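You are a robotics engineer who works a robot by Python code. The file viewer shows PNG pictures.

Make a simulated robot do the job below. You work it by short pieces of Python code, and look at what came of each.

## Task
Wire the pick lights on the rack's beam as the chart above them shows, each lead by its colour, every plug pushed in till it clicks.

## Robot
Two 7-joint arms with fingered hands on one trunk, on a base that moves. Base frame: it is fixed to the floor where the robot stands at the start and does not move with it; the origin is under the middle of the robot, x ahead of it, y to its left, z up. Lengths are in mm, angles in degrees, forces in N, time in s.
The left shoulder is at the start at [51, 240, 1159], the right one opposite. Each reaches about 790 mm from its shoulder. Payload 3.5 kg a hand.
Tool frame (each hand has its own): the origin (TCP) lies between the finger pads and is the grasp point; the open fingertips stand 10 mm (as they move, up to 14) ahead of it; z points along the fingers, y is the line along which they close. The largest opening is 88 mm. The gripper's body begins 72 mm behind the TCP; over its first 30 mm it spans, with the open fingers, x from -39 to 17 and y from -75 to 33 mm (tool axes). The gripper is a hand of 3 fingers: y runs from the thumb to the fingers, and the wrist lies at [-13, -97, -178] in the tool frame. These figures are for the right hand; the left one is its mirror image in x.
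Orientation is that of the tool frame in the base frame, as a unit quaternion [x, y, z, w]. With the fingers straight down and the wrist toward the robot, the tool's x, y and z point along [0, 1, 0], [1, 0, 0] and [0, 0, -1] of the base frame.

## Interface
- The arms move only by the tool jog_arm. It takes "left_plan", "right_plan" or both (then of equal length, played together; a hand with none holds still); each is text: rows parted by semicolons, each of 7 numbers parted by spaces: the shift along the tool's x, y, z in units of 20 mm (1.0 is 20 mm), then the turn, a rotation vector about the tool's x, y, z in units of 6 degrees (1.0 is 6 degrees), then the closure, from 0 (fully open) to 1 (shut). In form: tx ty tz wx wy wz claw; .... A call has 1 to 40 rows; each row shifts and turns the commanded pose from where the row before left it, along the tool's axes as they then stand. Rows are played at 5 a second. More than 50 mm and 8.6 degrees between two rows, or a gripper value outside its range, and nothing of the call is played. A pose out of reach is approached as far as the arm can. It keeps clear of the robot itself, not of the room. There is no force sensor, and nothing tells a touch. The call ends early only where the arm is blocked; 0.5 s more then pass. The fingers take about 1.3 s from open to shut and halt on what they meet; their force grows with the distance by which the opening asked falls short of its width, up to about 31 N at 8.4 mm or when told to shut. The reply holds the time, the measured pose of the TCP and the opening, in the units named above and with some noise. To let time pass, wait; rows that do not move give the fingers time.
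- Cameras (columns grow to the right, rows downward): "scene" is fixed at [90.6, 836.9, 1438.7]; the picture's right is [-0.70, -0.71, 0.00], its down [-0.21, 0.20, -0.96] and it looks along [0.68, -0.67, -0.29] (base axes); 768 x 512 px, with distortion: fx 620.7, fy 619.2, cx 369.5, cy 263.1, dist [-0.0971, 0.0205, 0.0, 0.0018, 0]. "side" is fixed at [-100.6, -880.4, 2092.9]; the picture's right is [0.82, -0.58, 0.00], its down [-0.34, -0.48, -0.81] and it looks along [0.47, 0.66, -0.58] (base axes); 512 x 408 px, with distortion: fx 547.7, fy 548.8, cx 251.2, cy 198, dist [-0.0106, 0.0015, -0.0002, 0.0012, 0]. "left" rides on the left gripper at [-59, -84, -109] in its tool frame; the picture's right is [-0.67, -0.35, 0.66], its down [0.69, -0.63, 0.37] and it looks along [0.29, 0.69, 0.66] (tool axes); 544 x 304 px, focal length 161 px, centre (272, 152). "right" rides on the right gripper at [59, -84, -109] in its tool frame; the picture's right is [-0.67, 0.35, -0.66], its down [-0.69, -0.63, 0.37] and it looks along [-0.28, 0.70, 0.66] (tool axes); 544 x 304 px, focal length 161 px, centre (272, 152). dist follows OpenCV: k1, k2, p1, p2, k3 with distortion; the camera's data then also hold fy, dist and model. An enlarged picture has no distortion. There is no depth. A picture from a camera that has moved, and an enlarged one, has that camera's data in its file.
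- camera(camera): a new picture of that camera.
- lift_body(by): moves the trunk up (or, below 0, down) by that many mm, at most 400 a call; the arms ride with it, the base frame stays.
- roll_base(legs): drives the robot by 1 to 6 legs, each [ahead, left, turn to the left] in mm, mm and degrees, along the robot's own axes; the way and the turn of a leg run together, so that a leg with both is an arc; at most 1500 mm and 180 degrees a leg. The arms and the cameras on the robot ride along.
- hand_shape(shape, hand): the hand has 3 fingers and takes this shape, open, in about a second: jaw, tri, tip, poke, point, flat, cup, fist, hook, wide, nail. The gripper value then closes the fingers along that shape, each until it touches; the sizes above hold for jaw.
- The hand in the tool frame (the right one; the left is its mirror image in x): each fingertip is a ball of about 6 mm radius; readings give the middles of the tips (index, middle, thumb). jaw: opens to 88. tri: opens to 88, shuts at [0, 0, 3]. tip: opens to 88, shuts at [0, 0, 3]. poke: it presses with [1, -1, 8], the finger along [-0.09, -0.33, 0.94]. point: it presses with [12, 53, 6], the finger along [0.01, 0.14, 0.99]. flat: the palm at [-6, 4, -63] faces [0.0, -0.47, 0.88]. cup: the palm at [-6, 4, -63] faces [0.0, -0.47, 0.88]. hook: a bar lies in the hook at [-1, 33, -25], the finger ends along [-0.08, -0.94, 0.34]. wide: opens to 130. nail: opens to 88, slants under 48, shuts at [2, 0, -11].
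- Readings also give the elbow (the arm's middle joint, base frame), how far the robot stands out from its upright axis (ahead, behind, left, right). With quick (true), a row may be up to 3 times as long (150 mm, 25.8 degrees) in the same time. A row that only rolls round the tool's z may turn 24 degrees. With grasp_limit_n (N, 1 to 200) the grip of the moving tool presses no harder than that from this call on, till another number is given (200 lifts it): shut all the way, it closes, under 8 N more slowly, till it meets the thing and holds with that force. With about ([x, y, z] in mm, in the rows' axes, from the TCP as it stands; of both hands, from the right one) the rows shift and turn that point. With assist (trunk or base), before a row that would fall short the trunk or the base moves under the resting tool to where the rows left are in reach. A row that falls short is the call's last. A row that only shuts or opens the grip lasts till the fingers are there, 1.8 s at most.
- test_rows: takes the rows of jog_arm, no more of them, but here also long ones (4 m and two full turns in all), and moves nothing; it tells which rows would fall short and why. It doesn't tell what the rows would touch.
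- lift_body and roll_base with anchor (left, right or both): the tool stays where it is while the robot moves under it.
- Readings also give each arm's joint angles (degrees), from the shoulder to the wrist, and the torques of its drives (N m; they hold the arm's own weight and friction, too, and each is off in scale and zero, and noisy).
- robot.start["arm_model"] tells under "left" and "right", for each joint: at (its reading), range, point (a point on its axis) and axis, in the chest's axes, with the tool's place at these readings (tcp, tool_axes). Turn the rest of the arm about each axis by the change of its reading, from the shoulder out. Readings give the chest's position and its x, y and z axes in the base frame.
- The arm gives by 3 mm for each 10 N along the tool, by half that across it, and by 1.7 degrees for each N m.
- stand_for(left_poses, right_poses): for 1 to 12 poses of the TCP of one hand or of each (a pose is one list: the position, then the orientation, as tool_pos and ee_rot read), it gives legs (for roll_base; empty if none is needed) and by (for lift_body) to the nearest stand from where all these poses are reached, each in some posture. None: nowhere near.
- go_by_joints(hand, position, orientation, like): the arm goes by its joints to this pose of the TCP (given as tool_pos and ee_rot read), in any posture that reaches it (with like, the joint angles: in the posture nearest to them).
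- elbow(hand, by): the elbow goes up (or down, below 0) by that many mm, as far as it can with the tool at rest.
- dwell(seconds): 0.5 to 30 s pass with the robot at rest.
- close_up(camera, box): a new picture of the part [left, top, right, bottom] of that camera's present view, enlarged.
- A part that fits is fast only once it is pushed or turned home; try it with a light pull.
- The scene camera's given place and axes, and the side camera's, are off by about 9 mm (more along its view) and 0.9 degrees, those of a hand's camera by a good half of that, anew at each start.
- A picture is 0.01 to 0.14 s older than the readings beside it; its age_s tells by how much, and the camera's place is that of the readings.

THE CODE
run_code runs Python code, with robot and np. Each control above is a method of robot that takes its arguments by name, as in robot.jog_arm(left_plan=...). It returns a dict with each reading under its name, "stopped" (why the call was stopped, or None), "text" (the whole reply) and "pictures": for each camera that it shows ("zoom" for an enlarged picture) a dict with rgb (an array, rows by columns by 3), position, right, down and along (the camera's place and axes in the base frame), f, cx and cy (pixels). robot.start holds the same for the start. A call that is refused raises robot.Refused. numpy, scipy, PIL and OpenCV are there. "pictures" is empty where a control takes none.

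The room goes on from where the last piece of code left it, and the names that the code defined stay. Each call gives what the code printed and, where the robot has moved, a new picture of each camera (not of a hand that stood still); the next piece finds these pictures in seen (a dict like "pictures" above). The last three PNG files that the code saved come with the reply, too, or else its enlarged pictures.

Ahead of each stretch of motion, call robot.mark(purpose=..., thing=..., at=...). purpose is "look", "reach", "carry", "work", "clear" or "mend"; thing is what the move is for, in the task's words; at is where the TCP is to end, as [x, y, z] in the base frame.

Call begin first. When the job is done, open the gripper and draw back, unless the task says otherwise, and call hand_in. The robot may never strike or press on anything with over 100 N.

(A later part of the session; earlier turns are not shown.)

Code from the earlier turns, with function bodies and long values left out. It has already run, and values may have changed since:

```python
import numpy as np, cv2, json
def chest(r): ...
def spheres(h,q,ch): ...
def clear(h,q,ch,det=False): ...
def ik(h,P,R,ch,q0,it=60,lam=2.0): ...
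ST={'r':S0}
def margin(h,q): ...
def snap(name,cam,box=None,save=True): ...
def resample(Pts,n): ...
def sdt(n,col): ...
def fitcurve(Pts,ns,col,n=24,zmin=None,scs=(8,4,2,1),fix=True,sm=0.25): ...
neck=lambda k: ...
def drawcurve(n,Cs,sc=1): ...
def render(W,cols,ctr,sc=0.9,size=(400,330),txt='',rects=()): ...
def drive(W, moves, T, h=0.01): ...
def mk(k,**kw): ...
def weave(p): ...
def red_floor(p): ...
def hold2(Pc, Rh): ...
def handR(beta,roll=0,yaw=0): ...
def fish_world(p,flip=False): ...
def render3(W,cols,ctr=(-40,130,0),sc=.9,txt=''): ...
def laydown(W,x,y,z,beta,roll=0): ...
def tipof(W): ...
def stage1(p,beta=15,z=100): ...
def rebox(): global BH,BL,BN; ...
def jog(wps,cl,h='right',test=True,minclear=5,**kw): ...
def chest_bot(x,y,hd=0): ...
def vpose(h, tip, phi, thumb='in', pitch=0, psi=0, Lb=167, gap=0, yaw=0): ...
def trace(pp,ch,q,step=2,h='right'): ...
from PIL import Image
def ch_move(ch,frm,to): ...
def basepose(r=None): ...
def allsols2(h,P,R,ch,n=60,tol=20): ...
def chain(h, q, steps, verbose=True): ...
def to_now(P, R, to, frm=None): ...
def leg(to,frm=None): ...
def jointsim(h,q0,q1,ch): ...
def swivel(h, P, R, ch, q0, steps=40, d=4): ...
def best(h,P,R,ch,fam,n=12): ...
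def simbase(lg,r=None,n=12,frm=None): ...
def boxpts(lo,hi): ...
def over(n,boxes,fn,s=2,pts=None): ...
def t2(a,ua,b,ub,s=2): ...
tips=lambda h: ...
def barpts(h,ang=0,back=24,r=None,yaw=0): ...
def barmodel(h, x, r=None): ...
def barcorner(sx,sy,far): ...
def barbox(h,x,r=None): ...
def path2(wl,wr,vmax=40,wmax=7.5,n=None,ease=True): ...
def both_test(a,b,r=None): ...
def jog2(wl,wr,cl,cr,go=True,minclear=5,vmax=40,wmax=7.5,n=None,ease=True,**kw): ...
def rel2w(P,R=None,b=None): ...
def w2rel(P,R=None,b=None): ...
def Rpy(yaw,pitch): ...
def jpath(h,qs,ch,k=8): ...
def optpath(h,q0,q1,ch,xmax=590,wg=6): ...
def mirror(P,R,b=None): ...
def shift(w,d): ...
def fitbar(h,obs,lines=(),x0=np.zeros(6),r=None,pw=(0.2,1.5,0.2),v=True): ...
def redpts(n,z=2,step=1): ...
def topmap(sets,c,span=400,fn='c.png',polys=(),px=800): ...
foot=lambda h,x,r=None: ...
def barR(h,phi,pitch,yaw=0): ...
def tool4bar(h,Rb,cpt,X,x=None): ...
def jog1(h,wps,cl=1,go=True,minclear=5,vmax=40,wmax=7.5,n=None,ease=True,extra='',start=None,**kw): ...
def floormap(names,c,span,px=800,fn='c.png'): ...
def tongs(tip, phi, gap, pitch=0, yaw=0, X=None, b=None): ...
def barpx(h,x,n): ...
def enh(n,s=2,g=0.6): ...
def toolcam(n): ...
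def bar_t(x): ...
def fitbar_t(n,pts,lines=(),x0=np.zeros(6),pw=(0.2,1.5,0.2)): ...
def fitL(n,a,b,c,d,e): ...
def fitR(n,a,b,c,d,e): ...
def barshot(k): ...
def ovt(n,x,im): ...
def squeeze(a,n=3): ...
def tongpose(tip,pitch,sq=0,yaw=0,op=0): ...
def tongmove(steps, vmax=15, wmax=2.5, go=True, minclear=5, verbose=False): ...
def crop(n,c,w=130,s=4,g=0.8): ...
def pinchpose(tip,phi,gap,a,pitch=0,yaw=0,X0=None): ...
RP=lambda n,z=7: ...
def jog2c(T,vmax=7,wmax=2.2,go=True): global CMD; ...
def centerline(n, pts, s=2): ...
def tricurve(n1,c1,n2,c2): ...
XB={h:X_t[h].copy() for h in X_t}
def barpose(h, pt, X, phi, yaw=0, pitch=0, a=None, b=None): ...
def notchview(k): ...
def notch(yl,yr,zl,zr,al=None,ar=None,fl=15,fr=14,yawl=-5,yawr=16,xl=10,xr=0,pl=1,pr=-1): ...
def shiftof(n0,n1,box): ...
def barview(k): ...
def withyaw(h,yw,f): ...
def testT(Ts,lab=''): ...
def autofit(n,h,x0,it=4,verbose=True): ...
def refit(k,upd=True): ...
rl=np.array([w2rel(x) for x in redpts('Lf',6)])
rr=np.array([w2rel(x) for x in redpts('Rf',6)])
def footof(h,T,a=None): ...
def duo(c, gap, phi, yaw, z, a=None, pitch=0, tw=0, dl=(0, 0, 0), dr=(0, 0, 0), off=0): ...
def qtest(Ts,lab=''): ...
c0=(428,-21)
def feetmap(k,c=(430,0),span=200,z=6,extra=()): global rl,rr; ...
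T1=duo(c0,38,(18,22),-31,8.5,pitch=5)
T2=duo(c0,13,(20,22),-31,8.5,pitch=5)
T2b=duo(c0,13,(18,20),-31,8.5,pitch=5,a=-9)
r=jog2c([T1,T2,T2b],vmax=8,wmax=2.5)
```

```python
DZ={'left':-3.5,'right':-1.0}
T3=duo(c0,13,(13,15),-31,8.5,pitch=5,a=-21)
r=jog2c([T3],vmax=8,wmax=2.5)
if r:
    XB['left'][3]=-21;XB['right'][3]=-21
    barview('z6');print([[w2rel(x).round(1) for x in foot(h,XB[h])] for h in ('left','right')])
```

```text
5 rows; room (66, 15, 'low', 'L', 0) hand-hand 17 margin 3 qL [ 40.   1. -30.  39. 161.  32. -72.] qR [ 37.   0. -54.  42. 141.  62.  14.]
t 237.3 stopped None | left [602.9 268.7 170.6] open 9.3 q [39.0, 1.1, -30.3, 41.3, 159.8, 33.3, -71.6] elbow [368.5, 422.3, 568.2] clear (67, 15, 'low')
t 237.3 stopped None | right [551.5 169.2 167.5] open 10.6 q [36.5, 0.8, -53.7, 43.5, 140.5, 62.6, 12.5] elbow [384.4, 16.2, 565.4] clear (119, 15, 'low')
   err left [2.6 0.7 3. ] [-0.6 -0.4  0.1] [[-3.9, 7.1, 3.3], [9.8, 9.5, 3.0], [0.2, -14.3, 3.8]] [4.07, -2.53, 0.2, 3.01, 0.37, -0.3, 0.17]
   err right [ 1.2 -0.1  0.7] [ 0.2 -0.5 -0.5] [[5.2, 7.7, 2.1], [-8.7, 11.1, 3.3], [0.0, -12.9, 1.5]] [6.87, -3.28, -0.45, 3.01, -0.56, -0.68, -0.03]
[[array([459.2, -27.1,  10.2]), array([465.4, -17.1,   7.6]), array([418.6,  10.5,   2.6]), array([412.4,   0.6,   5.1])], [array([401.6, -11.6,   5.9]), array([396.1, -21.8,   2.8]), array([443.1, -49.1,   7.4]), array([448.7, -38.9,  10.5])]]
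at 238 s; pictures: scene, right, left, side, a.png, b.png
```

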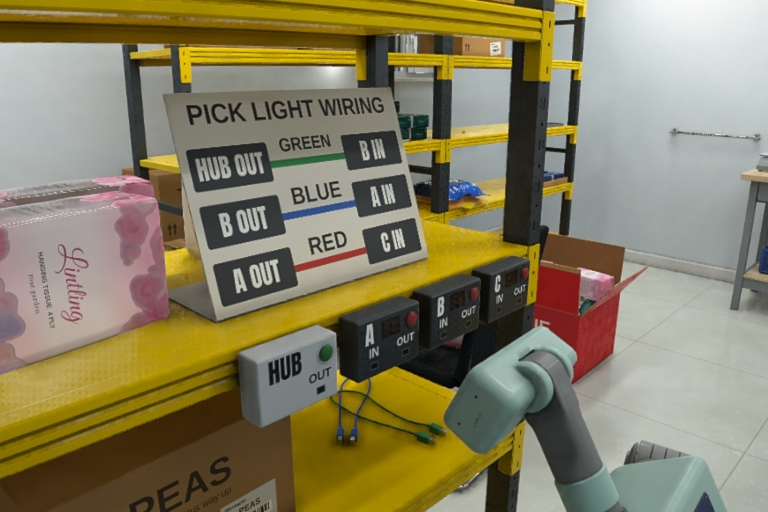

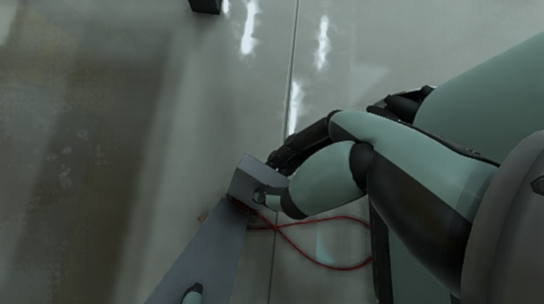

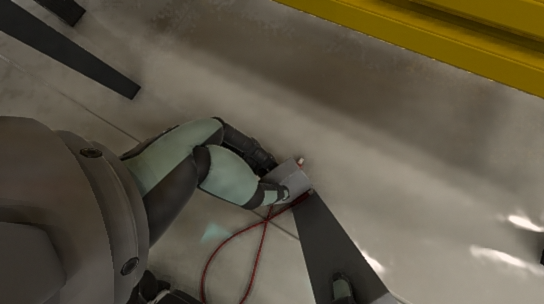

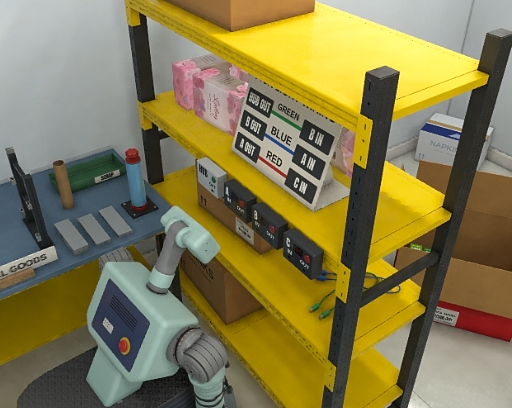

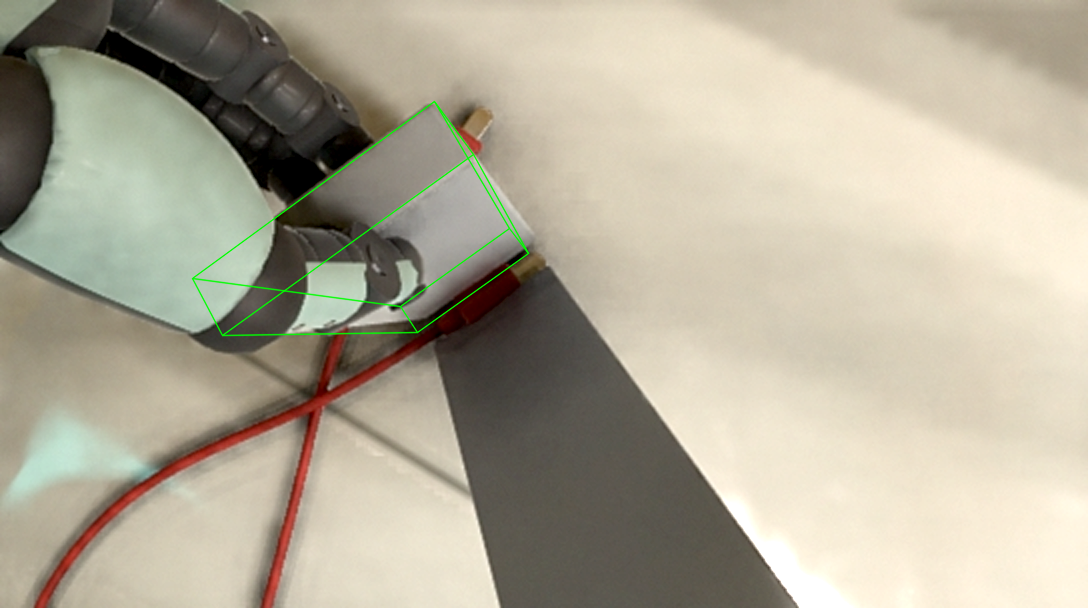

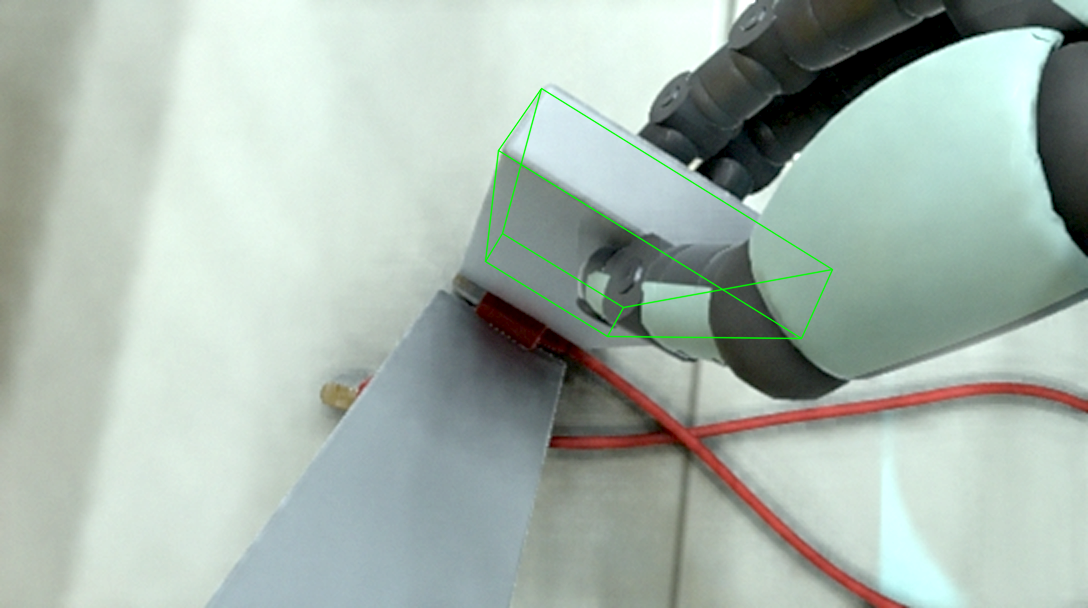

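```python
Ta=duo((433,-19),13,(13,15),-29,29,pitch=7,a=-21);Tb=duo((466,24),13,(13,15),-15,32,pitch=11,a=-21);Tc=duo((477,51),13,(13,15),-7,27,pitch=13,a=-21);Td=duo((478,54),13,(13,15),-6,14.5,pitch=13,a=-21)
print(footof('left',Td).round(1),footof('right',Td).round(1))
qtest([Ta,Tb,Tc,Td])
robot.mark(purpose='mend',thing='red lead on the floor: lay its two plugs side by side',at=[float(v) for v in Td['left'][0]])
r=jog2c([Ta,Tb,Tc,Td],vmax=10,wmax=2.2)
if r: barview('z7');feetmap('z7',(450,30))
```

```text
[[454.1  74.8   2.2]
 [452.2  63.2   4.9]
 [505.1  57.7  17.1]
 [507.   69.2  14.5]] [[503.3  33.2  16.6]
 [503.8  44.8  19.6]
 [450.9  50.3   7.4]
 [450.3  38.7   4.3]]
 ik fails 6 True False
6 rows; room (67, 15, 'low', 'L', 0) hand-hand 41 margin 3 qL [ 28.  -1. -12.  48. 134.  26. -43.] qR [ 51. -14. -60.   7. 132.  39.  25.]
ik fails 15 True False
ik fails 16 True False
16 rows; room (67, 15, 'low', 'L', 0) hand-hand 41 margin 3 qL [ 28.  -1. -12.  48. 134.  26. -43.] qR [ 51. -14. -61.   7. 133.  39.  25.]
t 241.5 stopped None | left [600.  346.3 171.9] open 7.9 q [27.4, -0.8, -12.5, 50.2, 136.3, 27.6, -45.7] elbow [310.3, 426.6, 564.7] clear (89, 15, 'low')
t 241.5 stopped None | right [595.3 235.9 171.3] open 11.0 q [51.2, -13.0, -67.6, 9.0, 137.7, 40.5, 25.4] elbow [419.8, 103.3, 598.5] clear (96, 15, 'low')
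   err left [ 2.7 -0.3  1.7] [-0.1 -0.1 -0.4] [[-5.5, 9.3, 3.2], [10.1, 9.4, 4.4], [-0.8, -12.7, 3.8]] [3.18, -0.88, -0.21, 2.8, 0.12, -0.4, 0.11]
   err right [ 1.5 -0.1  2.2] [ 0.2  0.2 -0.2] [[4.3, 9.3, 2.6], [-8.7, 11.1, 3.3], [0.3, -12.9, 2.5]] [8.56, -4.88, -0.13, 1.76, -0.35, -0.26, -0.05]
at 241 s; pictures: scene, right, left, side, a.png, b.png, c.png
```

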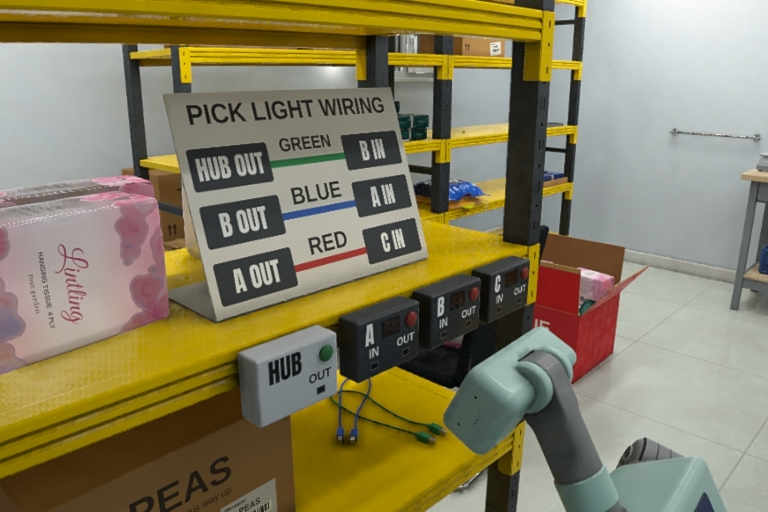

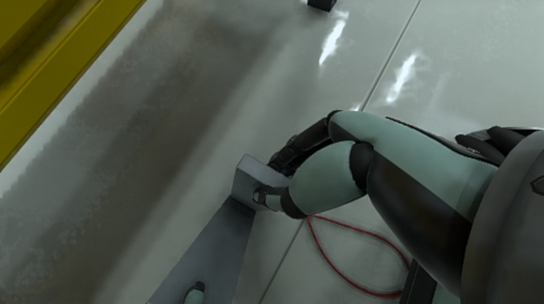

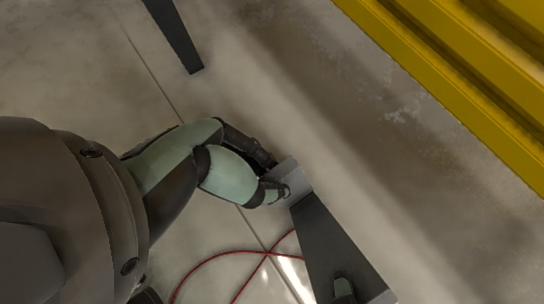

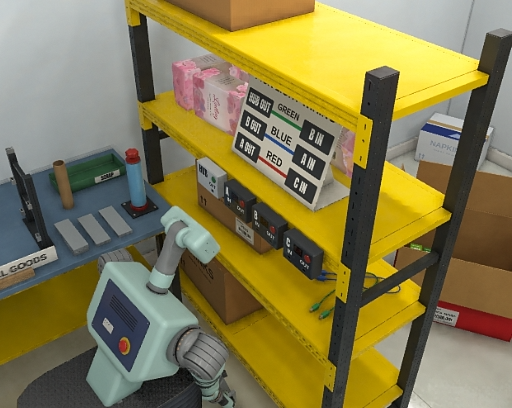

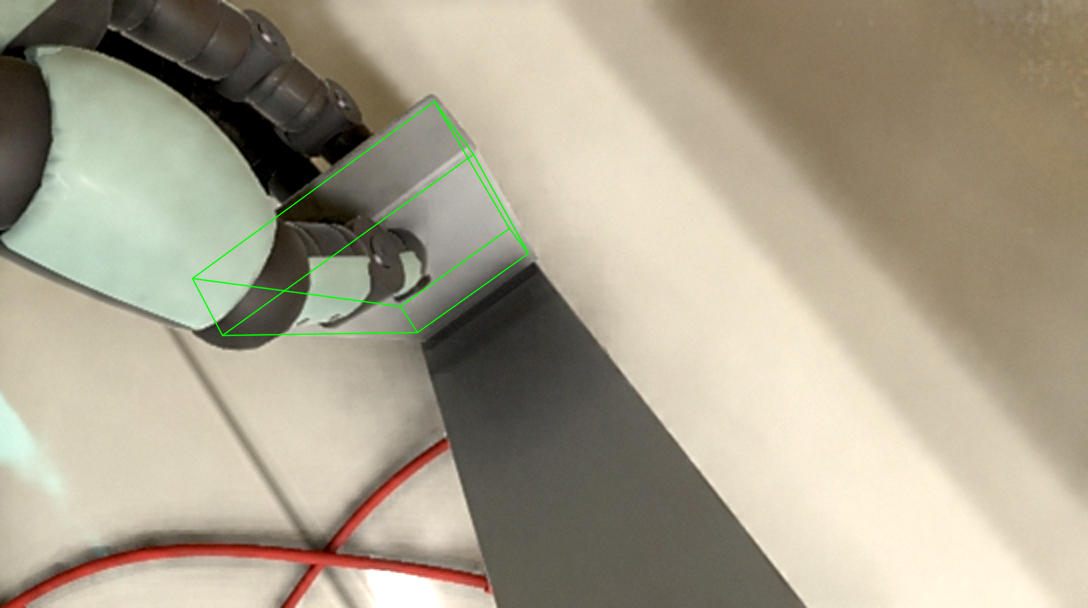

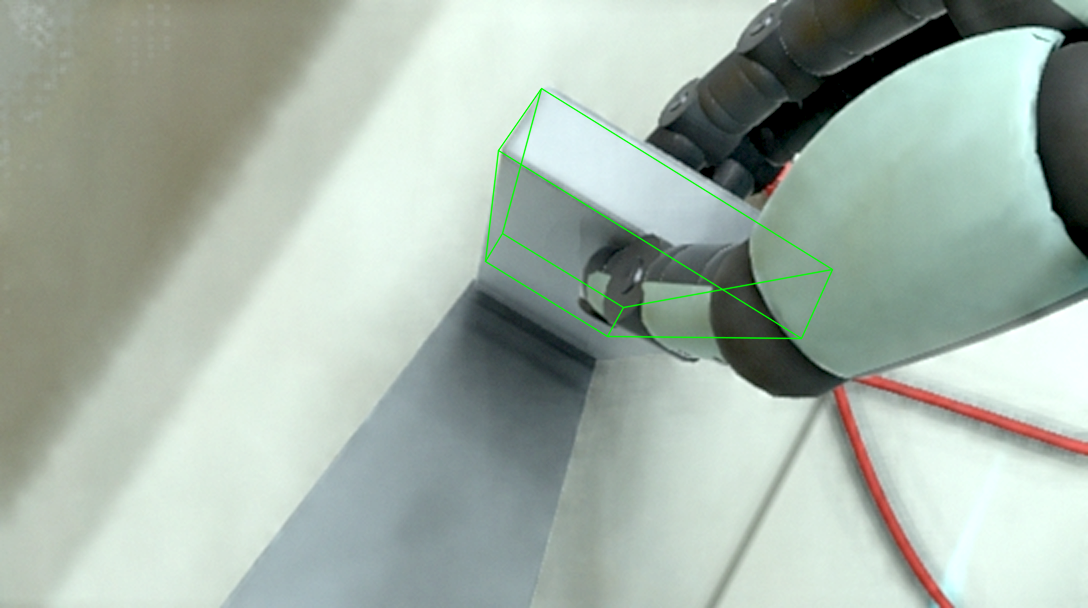

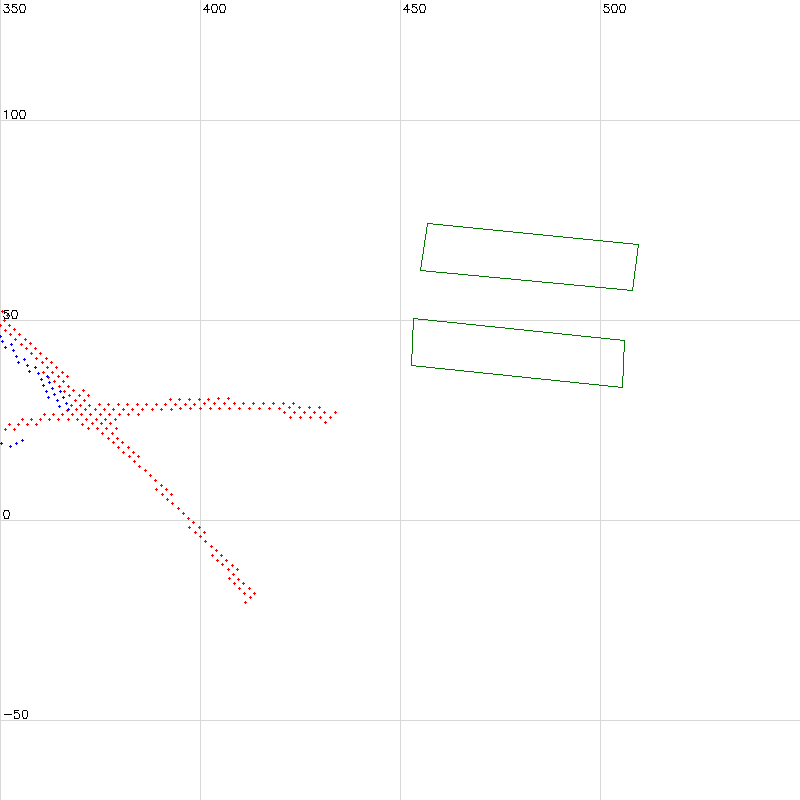

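```python
XC={}
XC['left']=fitL('Lz7',(432,94),(470,144),(535,260),(422,341),(340,334))
XC['right']=fitR('Rz7',(546,87),(502,147),(475,283),(598,359),(650,352))
for h in ('left','right'):print(h,[w2rel(x).round(1) for x in foot(h,XC[h])])
XB={h:XC[h].copy() for h in XC}
for c,phi,a,pitch in (((438,22),14,-20,0),((438,22),14,-14,0),((438,22),12.5,-21,0),((430,22),14,-20,0)):
    T=duo(c,5,phi,-8,3.5,a=a,pitch=pitch);T0=duo((436,24),24,15,-8,26,a=-14)
    testT([T0,T],str((c,phi,a)))
```

```text
Lz7 [  2.5  -0.    3.2 -19.3  17.   -0.7] res [-0.3 -0.5  0.3  0.3 -0.3  0.4  0.3 -0.4 -0.1]
Rz7 [ -0.9   0.1   2.4 -18.2 -19.5  -1.8] res [-0.3 -0.3  0.3  0.2 -0.2 -0.2  0.2 -0.1  0.4]
left [array([507.5,  53.7,  20.2]), array([509.4,  65.2,  17.2]), array([456.4,  70.5,   5.1]), array([454.6,  59. ,   8.1])]
right [array([452.1,  58.9,  11.8]), array([451.8,  47.5,   8.2]), array([504.7,  41.9,  20.4]), array([505.1,  53.3,  24. ])]
((438, 22), 14, -20) ik fails 0 True False
ik fails 1 True False
ik fails 2 True False
5 rows; room (53, 15, 'low', 'L', 5) hand-hand -2 margin 2 qL [ 36.  -3. -16.  42. 148.  41. -60.] qR [  65.   -1. -120.   32. -155.   45.   22.]
     OK
((438, 22), 14, -14) ik fails 0 True False
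ik fails 1 True False
ik fails 2 True False
4 rows; room (53, 15, 'low', 'L', 4) hand-hand -16 margin 2 qL [ 38.  -5. -17.  39. 136.  46. -52.] qR [  63.   -7. -120.   20. -147.   48.   10.]
     left hand would fall short: row 4 (row 4: the arm would meet the other arm; short by 4.0 mm and 0.0 degrees; another posture of the arm reaches the last pose; with assist the robot looks for a place from which the rows are in reach)
left fingertips at the last pose, as now bent (base frame): [[606.0, 314.0, 159.0], [592.0, 314.0, 153.0], [601.0, 295.0, 168.0]]
right fingertips at the last pose, as
((438, 22), 12.5, -21) ik fails 0 True False
ik fails 1 True False
ik fails 2 True False
4 rows; room (54, 15, 'low', 'L', 4) hand-hand 15 margin 2 qL [ 37.  -3. -17.  42. 146.  42. -59.] qR [  65.   -2. -120.   31. -154.   46.   20.]
     OK
((430, 22), 14, -20) ik fails 0 True False
ik fails 1 True False
ik fails 2 True False
ik fails 3 True False
ik fails 4 True False
ik fails 5 True False
5 rows; room (60, 15, 'low', 'L', 4) hand-hand 26 margin 2 qL [ 35.  -3. -16.  43. 147.  42. -60.] qR [ 168.  145.  145.    4.  100.  -46. -170.]
     OK
at 241 s; pictures: scene, side
```

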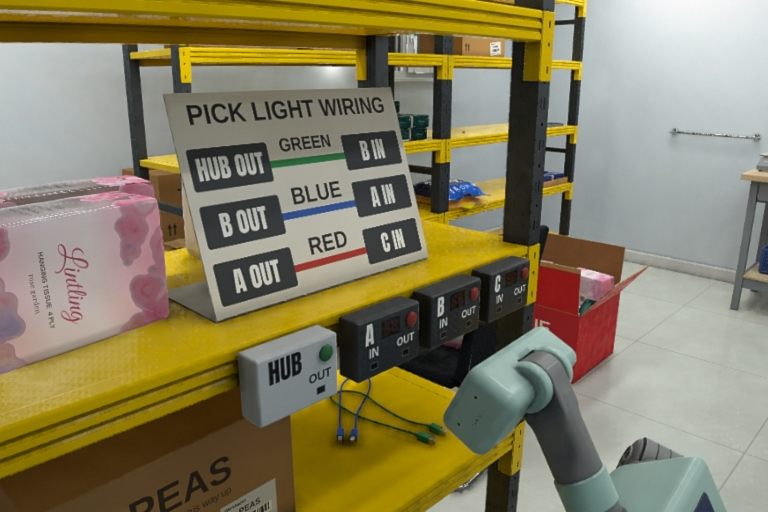

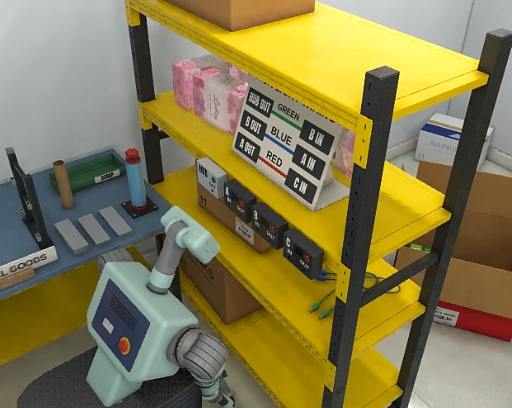

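```python
def both_test(a,b,r=None):
    r=r or ST['r'];ch=chest(r);ql=np.array(r['left_joint angles']);qr=np.array(r['right_joint angles']);w=(1e9,);hh=1e9;m=1e9
    for i,((Pl,Rl),(Pr,Rr)) in enumerate(zip(a,b)):
        if i==0 and min(ql[3],qr[3])<18:
            ql[3]=max(ql[3],22);qr[3]=max(qr[3],22);continue
        ql,o1=ik('left',Pl,Rl,ch,ql);qr,o2=ik('right',Pr,Rr,ch,qr)
        if not(o1 and o2):print('ik fails',i,o1,o2)
        w=min(w,clear('left',ql,ch,True)+('L',i),clear('right',qr,ch,True)+('R',i));m=min(m,margin('left',ql),margin('right',qr))
        C1,r1=spheres('left',ql,ch);C2,r2=spheres('right',qr,ch);hh=min(hh,(np.linalg.norm(C1[:,None]-C2[None],axis=2)-r1[:,None]-r2[None]).min())
    print(len(a)-1,'rows; room',w,'hand-hand',round(hh),'margin',round(m),'qL',np.round(ql),'qR',np.round(qr));return w[0],hh
DZ={'left':-5,'right':-1.0}
Ta=duo((468,50),14,16,-7,31,pitch=8,a=-15);Tb=duo((440,28),22,16,-8,27,pitch=1,a=-14);Tc=duo((430,24),24,16,-8,17,pitch=0,a=-14)
testT([Ta,Tb,Tc])
robot.mark(purpose='mend',thing='red lead on the floor: catch it behind a plug in the V of the bars',at=[float(v) for v in Tc['left'][0]])
r=jog2c([Ta,Tb,Tc],vmax=12,wmax=2.5)
if r:
    XB['left'][3]=-14;XB['right'][3]=-14
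    barview('z8');feetmap('z8',(430,10))
```

```text
4 rows; room (62, 15, 'low', 'L', 3) hand-hand 24 margin 7 qL [ 32.  -2. -18.  50. 143.  49. -61.] qR [ 45.   3. -61.  43. 157.  63. -12.]
     OK
ik fails 1 True False
ik fails 2 True False
ik fails 3 True False
ik fails 4 True False
ik fails 5 True False
9 rows; room (61, 15, 'low', 'L', 7) hand-hand -55 margin 2 qL [ 32.  -2. -18.  50. 143.  49. -61.] qR [  69.    3. -122.   43. -157.   55.   23.]
at 241 s; pictures: scene, side
```

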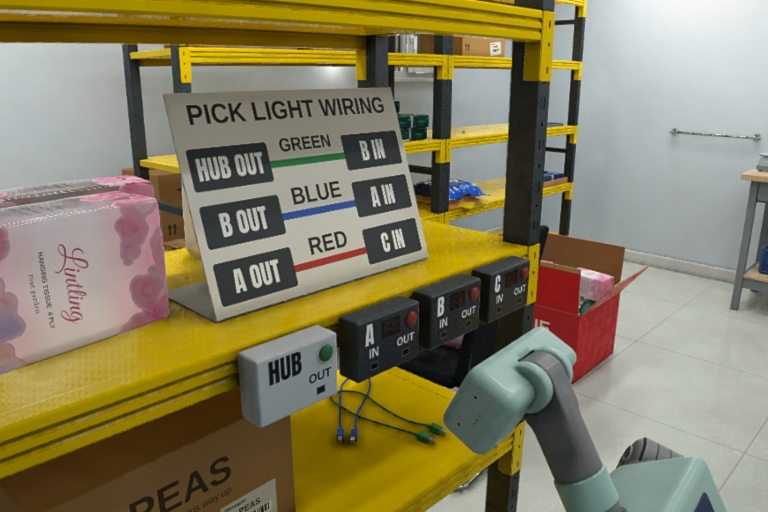

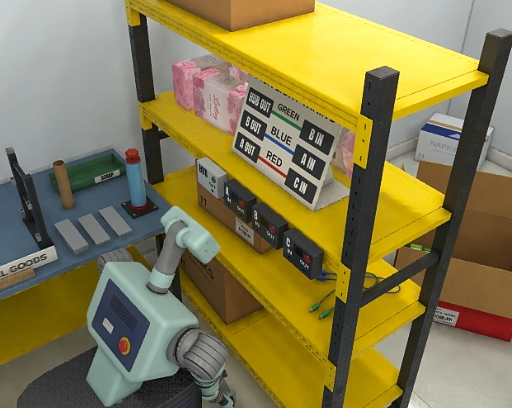

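```python
def both_test(a,b,r=None):
    r=r or ST['r'];ch=chest(r);ql=np.array(r['left_joint angles']);qr=np.array(r['right_joint angles']);w=(1e9,);hh=1e9;m=1e9
    for i,((Pl,Rl),(Pr,Rr)) in enumerate(zip(a,b)):
        ql[3]=max(ql[3],20);qr[3]=max(qr[3],20)
        l,o1=ik('left',Pl,Rl,ch,ql);r_,o2=ik('right',Pr,Rr,ch,qr)
        if not(o1 and o2):print('ik fails',i,o1,o2);continue
        ql,qr=l,r_
        w=min(w,clear('left',ql,ch,True)+('L',i),clear('right',qr,ch,True)+('R',i));m=min(m,margin('left',ql),margin('right',qr))
        C1,r1=spheres('left',ql,ch);C2,r2=spheres('right',qr,ch);hh=min(hh,(np.linalg.norm(C1[:,None]-C2[None],axis=2)-r1[:,None]-r2[None]).min())
    print(len(a)-1,'rows; room',w,'hand-hand',round(hh),'margin',round(m),'qL',np.round(ql),'qR',np.round(qr));return w[0],hh
Ta=duo((468,50),14,16,-7,34,pitch=12,a=-15);Tb=duo((440,28),22,16,-8,28,pitch=3,a=-14);Tc=duo((430,24),24,16,-8,17,pitch=0,a=-14)
r=jog2c([Ta,Tb,Tc],vmax=12,wmax=2.5)
if r:
    XB['left'][3]=-14;XB['right'][3]=-14
    barview('z8');feetmap('z8',(430,10))
```

```text
ik fails 0 True False
9 rows; room (62, 15, 'low', 'L', 9) hand-hand 23 margin 7 qL [ 32.  -2. -16.  50. 142.  49. -62.] qR [ 45.   4. -62.  43. 157.  63. -12.]
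t 243.7 stopped None | left [592.9 323.2 174.5] open 9.2 q [31.9, -2.0, -17.2, 51.1, 142.7, 49.7, -61.6] elbow [334.6, 416.3, 561.0] clear (61, 15, 'low')
t 243.7 stopped None | right [582.8 191.6 178.2] open 10.5 q [44.2, 4.4, -60.4, 46.0, 154.7, 64.7, -13.5] elbow [422.8, 9.4, 571.9] clear (74, 15, 'low')
   err left [ 2.1 -1.   1.7] [ 0.  -0.1 -0.2] [[-4.5, 9.9, 2.6], [9.8, 10.4, 2.6], [-1.4, -11.8, 1.5]] [3.81, -1.1, 0.2, 2.64, -0.14, -0.08, 0.12]
   err right [ 0.  -1.3  2.4] [ 0.3  0.1 -0.6] [[4.8, 10.3, 2.8], [-8.8, 9.6, 3.4], [1.1, -11.7, 1.9]] [7.58, -1.55, 0.4, 2.3, -0.35, 0.06, 0.06]
at 244 s; pictures: scene, right, left, side, a.png, b.png, c.png
```

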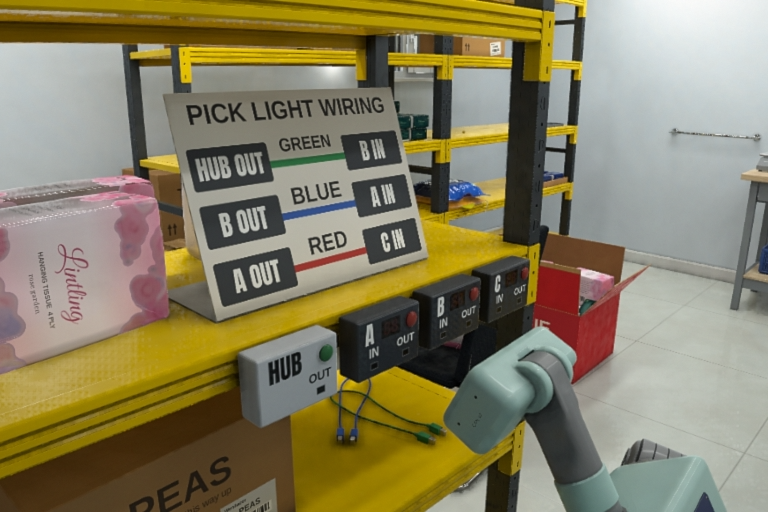

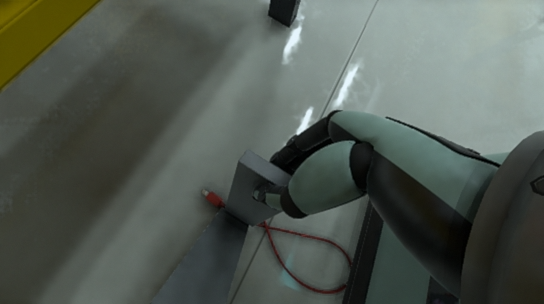

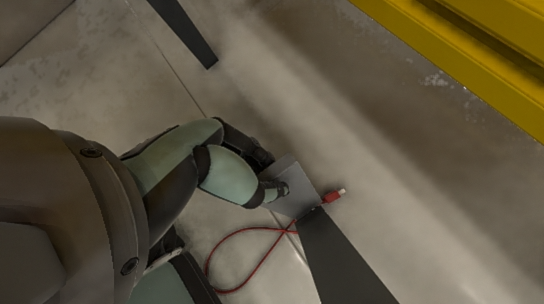

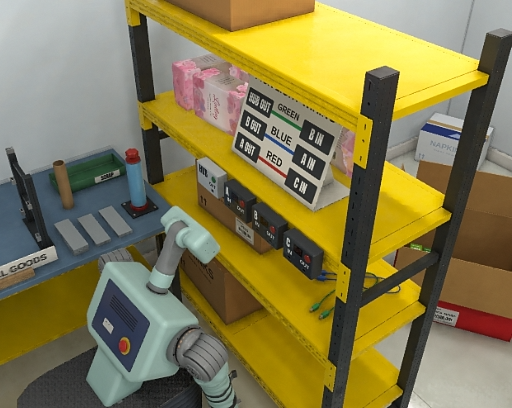

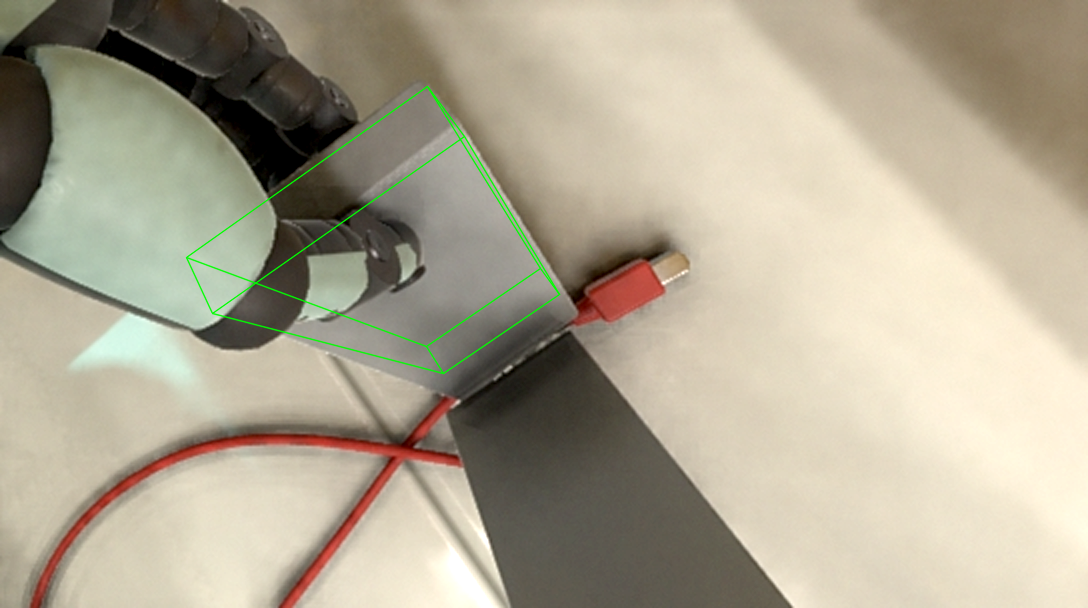

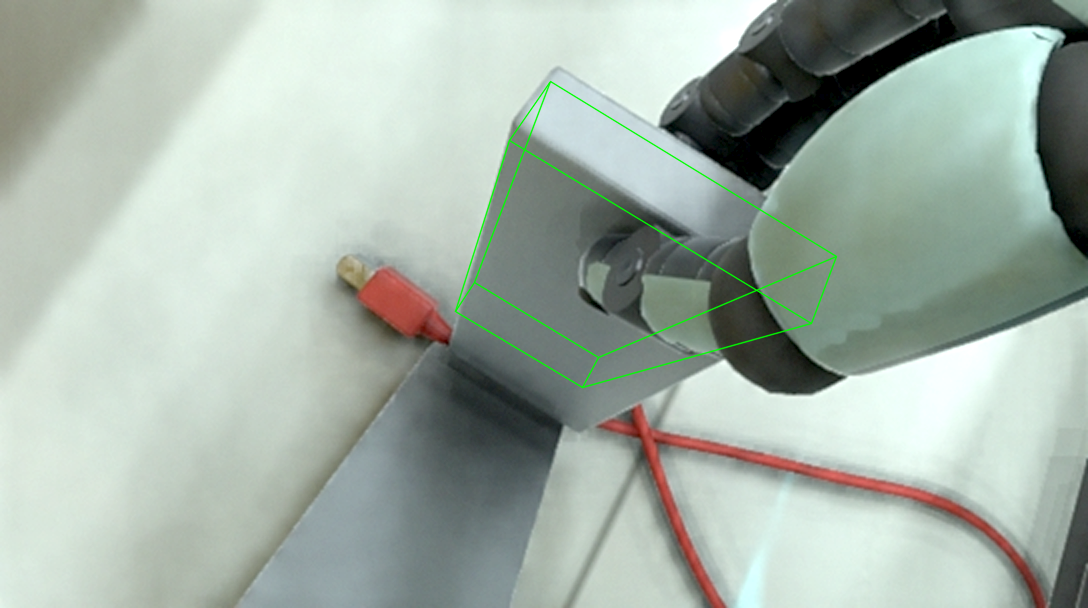

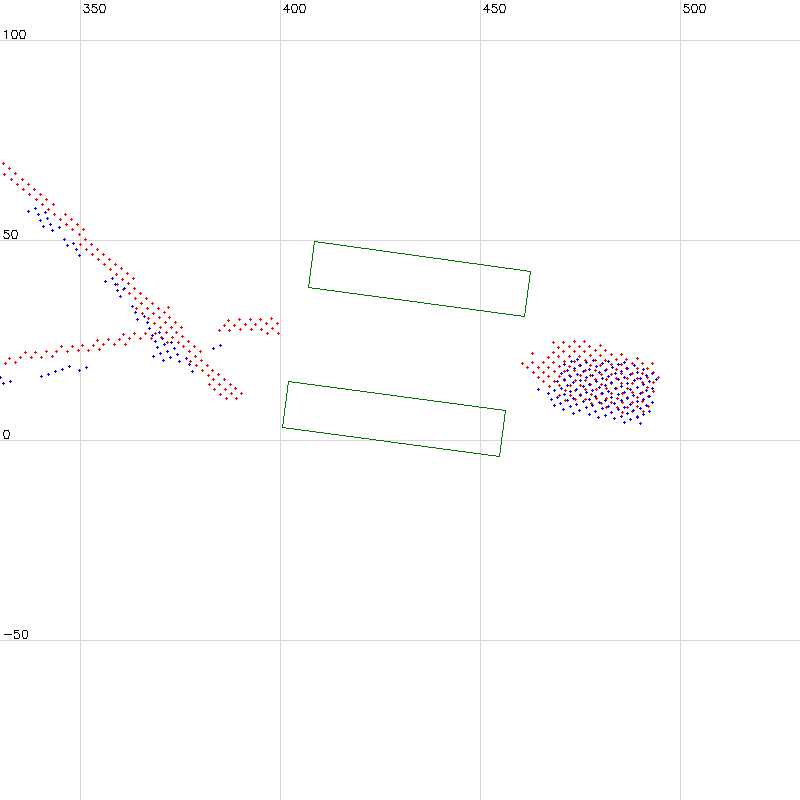

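```python
XB['left']=fitL('Lz8',(422,80),(457,120),(579,318),(461,401),(320,348))
XB['right']=fitR('Rz8',(557,66),(510,126),(449,346),(580,433),(690,375))
for h in ('left','right'):print(h,[w2rel(x).round(1) for x in foot(h,XB[h])])
Td=duo((430,23),17,(18,18),-8,14,pitch=0,a=-8)
testT([Td])
r=jog2c([Td],vmax=8,wmax=2.5)
if r:
    XB['left'][3]=-8;XB['right'][3]=-8
    barview('z9');feetmap('z9',(430,10))
```

```text
Lz8 [  2.1   0.    3.3 -10.1  16.8  -2.8] res [-0.4 -1.4  0.3  1.4 -0.3 -0.2  0.3  0.4  0.2]
Rz8 [ -0.7  -0.5   1.5 -10.2 -21.4   1.5] res [-1.2  1.5  1.2 -1.7  0.7  0.8 -0.7 -1.1  0.4]
left [array([460.3,  20.5,  17.7]), array([461.5,  31.7,  13.5]), array([407.3,  37.8,  13.9]), array([406. ,  26.6,  18.1])]
right [array([398.1,  27.5,  25.1]), array([396.1,  16.5,  20.9]), array([450. ,   7.8,  18.7]), array([451.9,  18.9,  22.8])]
 1 rows; room (62, 15, 'low', 'L', 0) hand-hand 5 margin 9 qL [ 34.  -3. -18.  46. 135.  50. -56.] qR [ 47.  -1. -62.  34. 151.  63. -10.]
     OK
4 rows; room (62, 15, 'low', 'L', 0) hand-hand 6 margin 9 qL [ 34.  -3. -18.  46. 135.  50. -56.] qR [ 47.  -1. -62.  34. 151.  63. -10.]
t 245.1 stopped None | left [590.7 323.1 170.1] open 8.3 q [33.5, -1.7, -21.3, 48.1, 136.9, 51.7, -55.3] elbow [342.3, 416.2, 566.4] clear (63, 15, 'low')
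t 245.1 stopped None | right [584.5 191.  173.7] open 8.6 q [45.7, 0.7, -62.1, 38.9, 150.6, 65.2, -11.0] elbow [424.2, 31.5, 575.0] clear (79, 15, 'low')
   err left [ 0.  -1.3  1.9] [-0.  -0.3 -0.3] [[-4.7, 10.4, 2.7], [9.8, 9.4, 4.1], [0.0, -12.3, 2.1]] [3.48, -0.78, 0.48, 2.92, -0.07, -0.09, 0.08]
   err right [1.9 0.6 3.7] [ 0.6  0.  -0.5] [[5.4, 9.4, 3.0], [-9.8, 11.2, 2.7], [0.7, -11.0, 2.8]] [7.2, -1.77, 0.41, 2.22, -0.45, 0.0, 0.01]
at 245 s; pictures: scene, right, left, side, a.png, b.png, c.png
```

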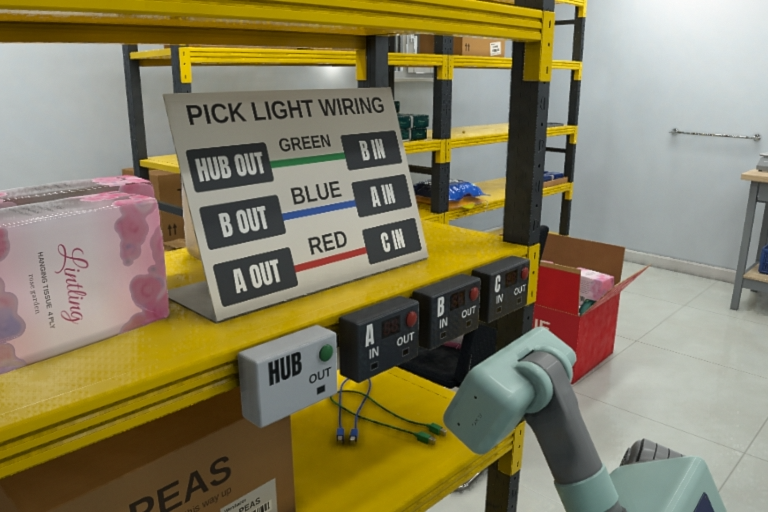

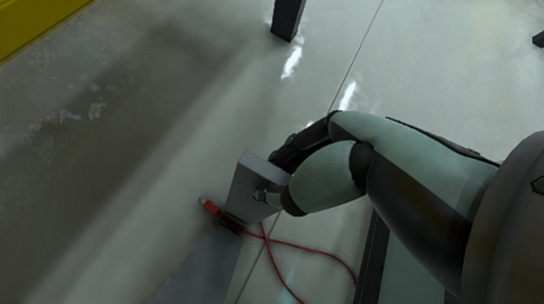

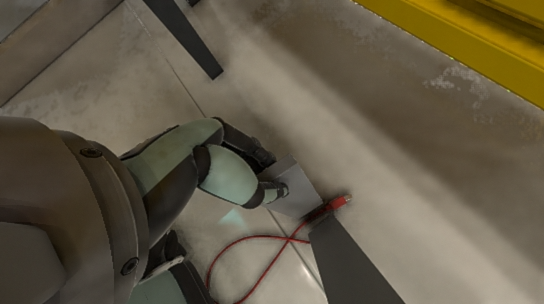

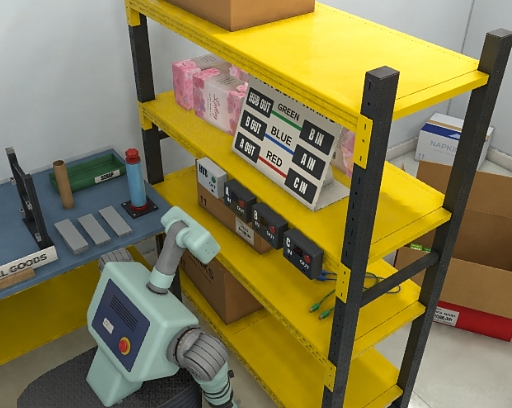

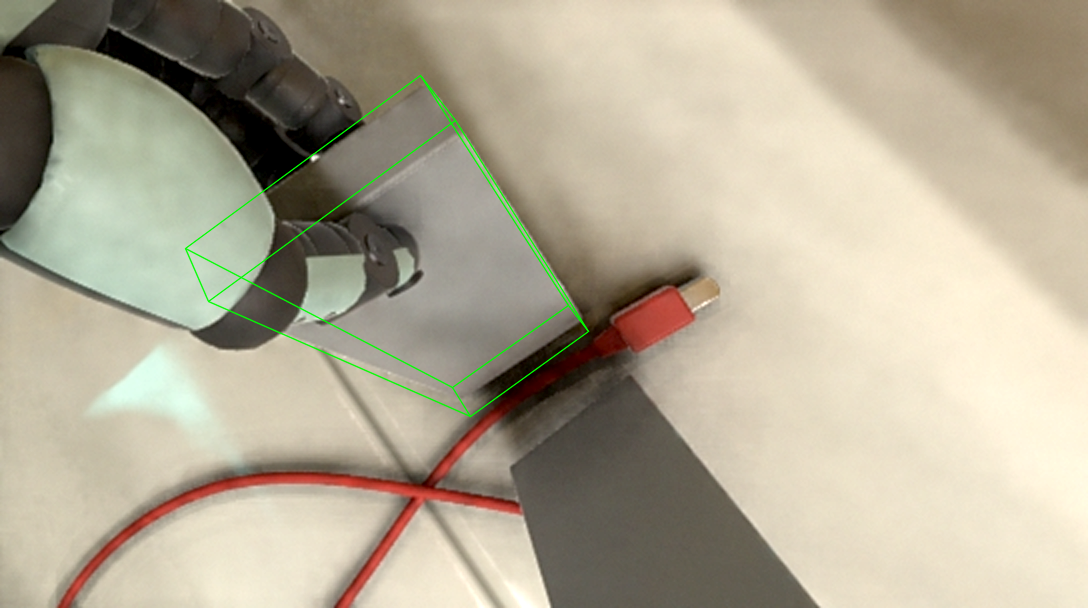

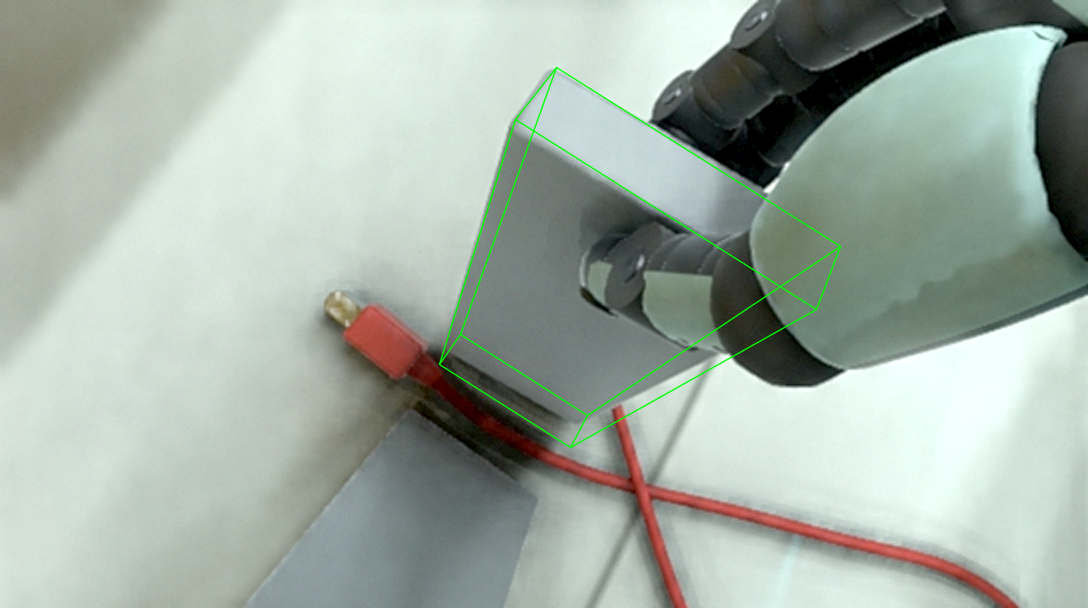

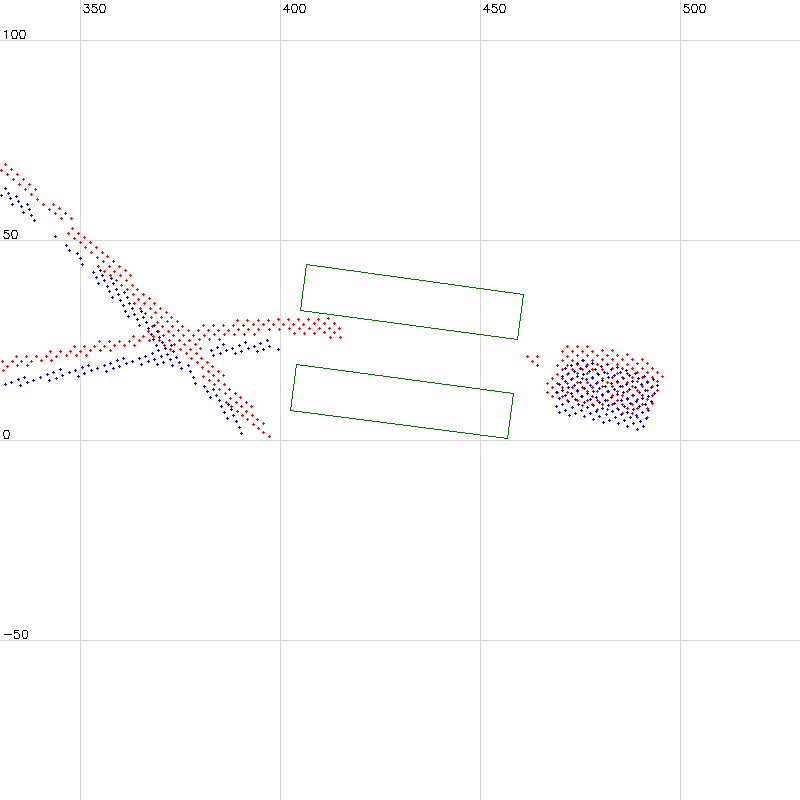

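```python
XB['left']=fitL('Lz9',(423,79),(459,130),(582,316),(464,399),(320,346))
XB['right']=fitR('Rz9',(552,68),(511,127),(444,345),(577,424),(690,364))
for h in ('left','right'):print(h,[w2rel(x).round(1) for x in foot(h,XB[h])])
def T2(k,ua,ub):
    o=t2('L'+k,ua,'R'+k,ub);X=o[0] if isinstance(o,tuple) else o
    return w2rel(X).round(1),(o[1:] if isinstance(o,tuple) else '')
for n,ua,ub in (('Lfront',(582,316),(412,410)),('Lrear',(464,399),(535,497)),('Rfront',(631,375),(444,345)),('Rrear',(511,467),(577,424))):print(n,T2('z9',ua,ub))
snap('Lz9z','left',[285,178,376,229],save=False);snap('Rz9z','right',[190,190,281,241],save=False)
Image.fromarray(enh('Lz9z',g=0.7)).save('a.png');Image.fromarray(enh('Rz9z',g=0.7)).save('b.png')
```

```text
Lz9 [  2.1  -0.2   3.5 -10.1  16.3  -1.4] res [ 0.1  0.9 -0.1 -1.   0.1  0.3 -0.1 -0.5 -0.1]
Rz9 [ -0.3   0.2   1.4  -9.7 -20.9  -1.5] res [-0.6  0.6  0.3 -0.9  0.   0.5 -0.3 -1.   1.1]
left [array([461.3,  30.3,   9.4]), array([463.1,  41.7,   6.1]), array([409.1,  49.7,   5.2]), array([407.3,  38.3,   8.5])]
right [array([405.3,  11. ,  14.1]), array([404.4,  -0.5,  10.8]), array([458.7,  -5.4,  12.5]), array([459.6,   6.1,  15.8])]
Lfront (array([462.1,  30.7,  -6. ]), ([1.0, 1.0],))
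Lrear (array([406.9,  38.9,   0.8]), ([0.3, 0.3],))
Rfront (array([460.6,   5.1,   3.5]), ([0.1, 0.1],))
Rrear (array([403.9,  10.8,   3.4]), ([0.5, 0.5],))
at 245 s; pictures: a.png, b.png
```

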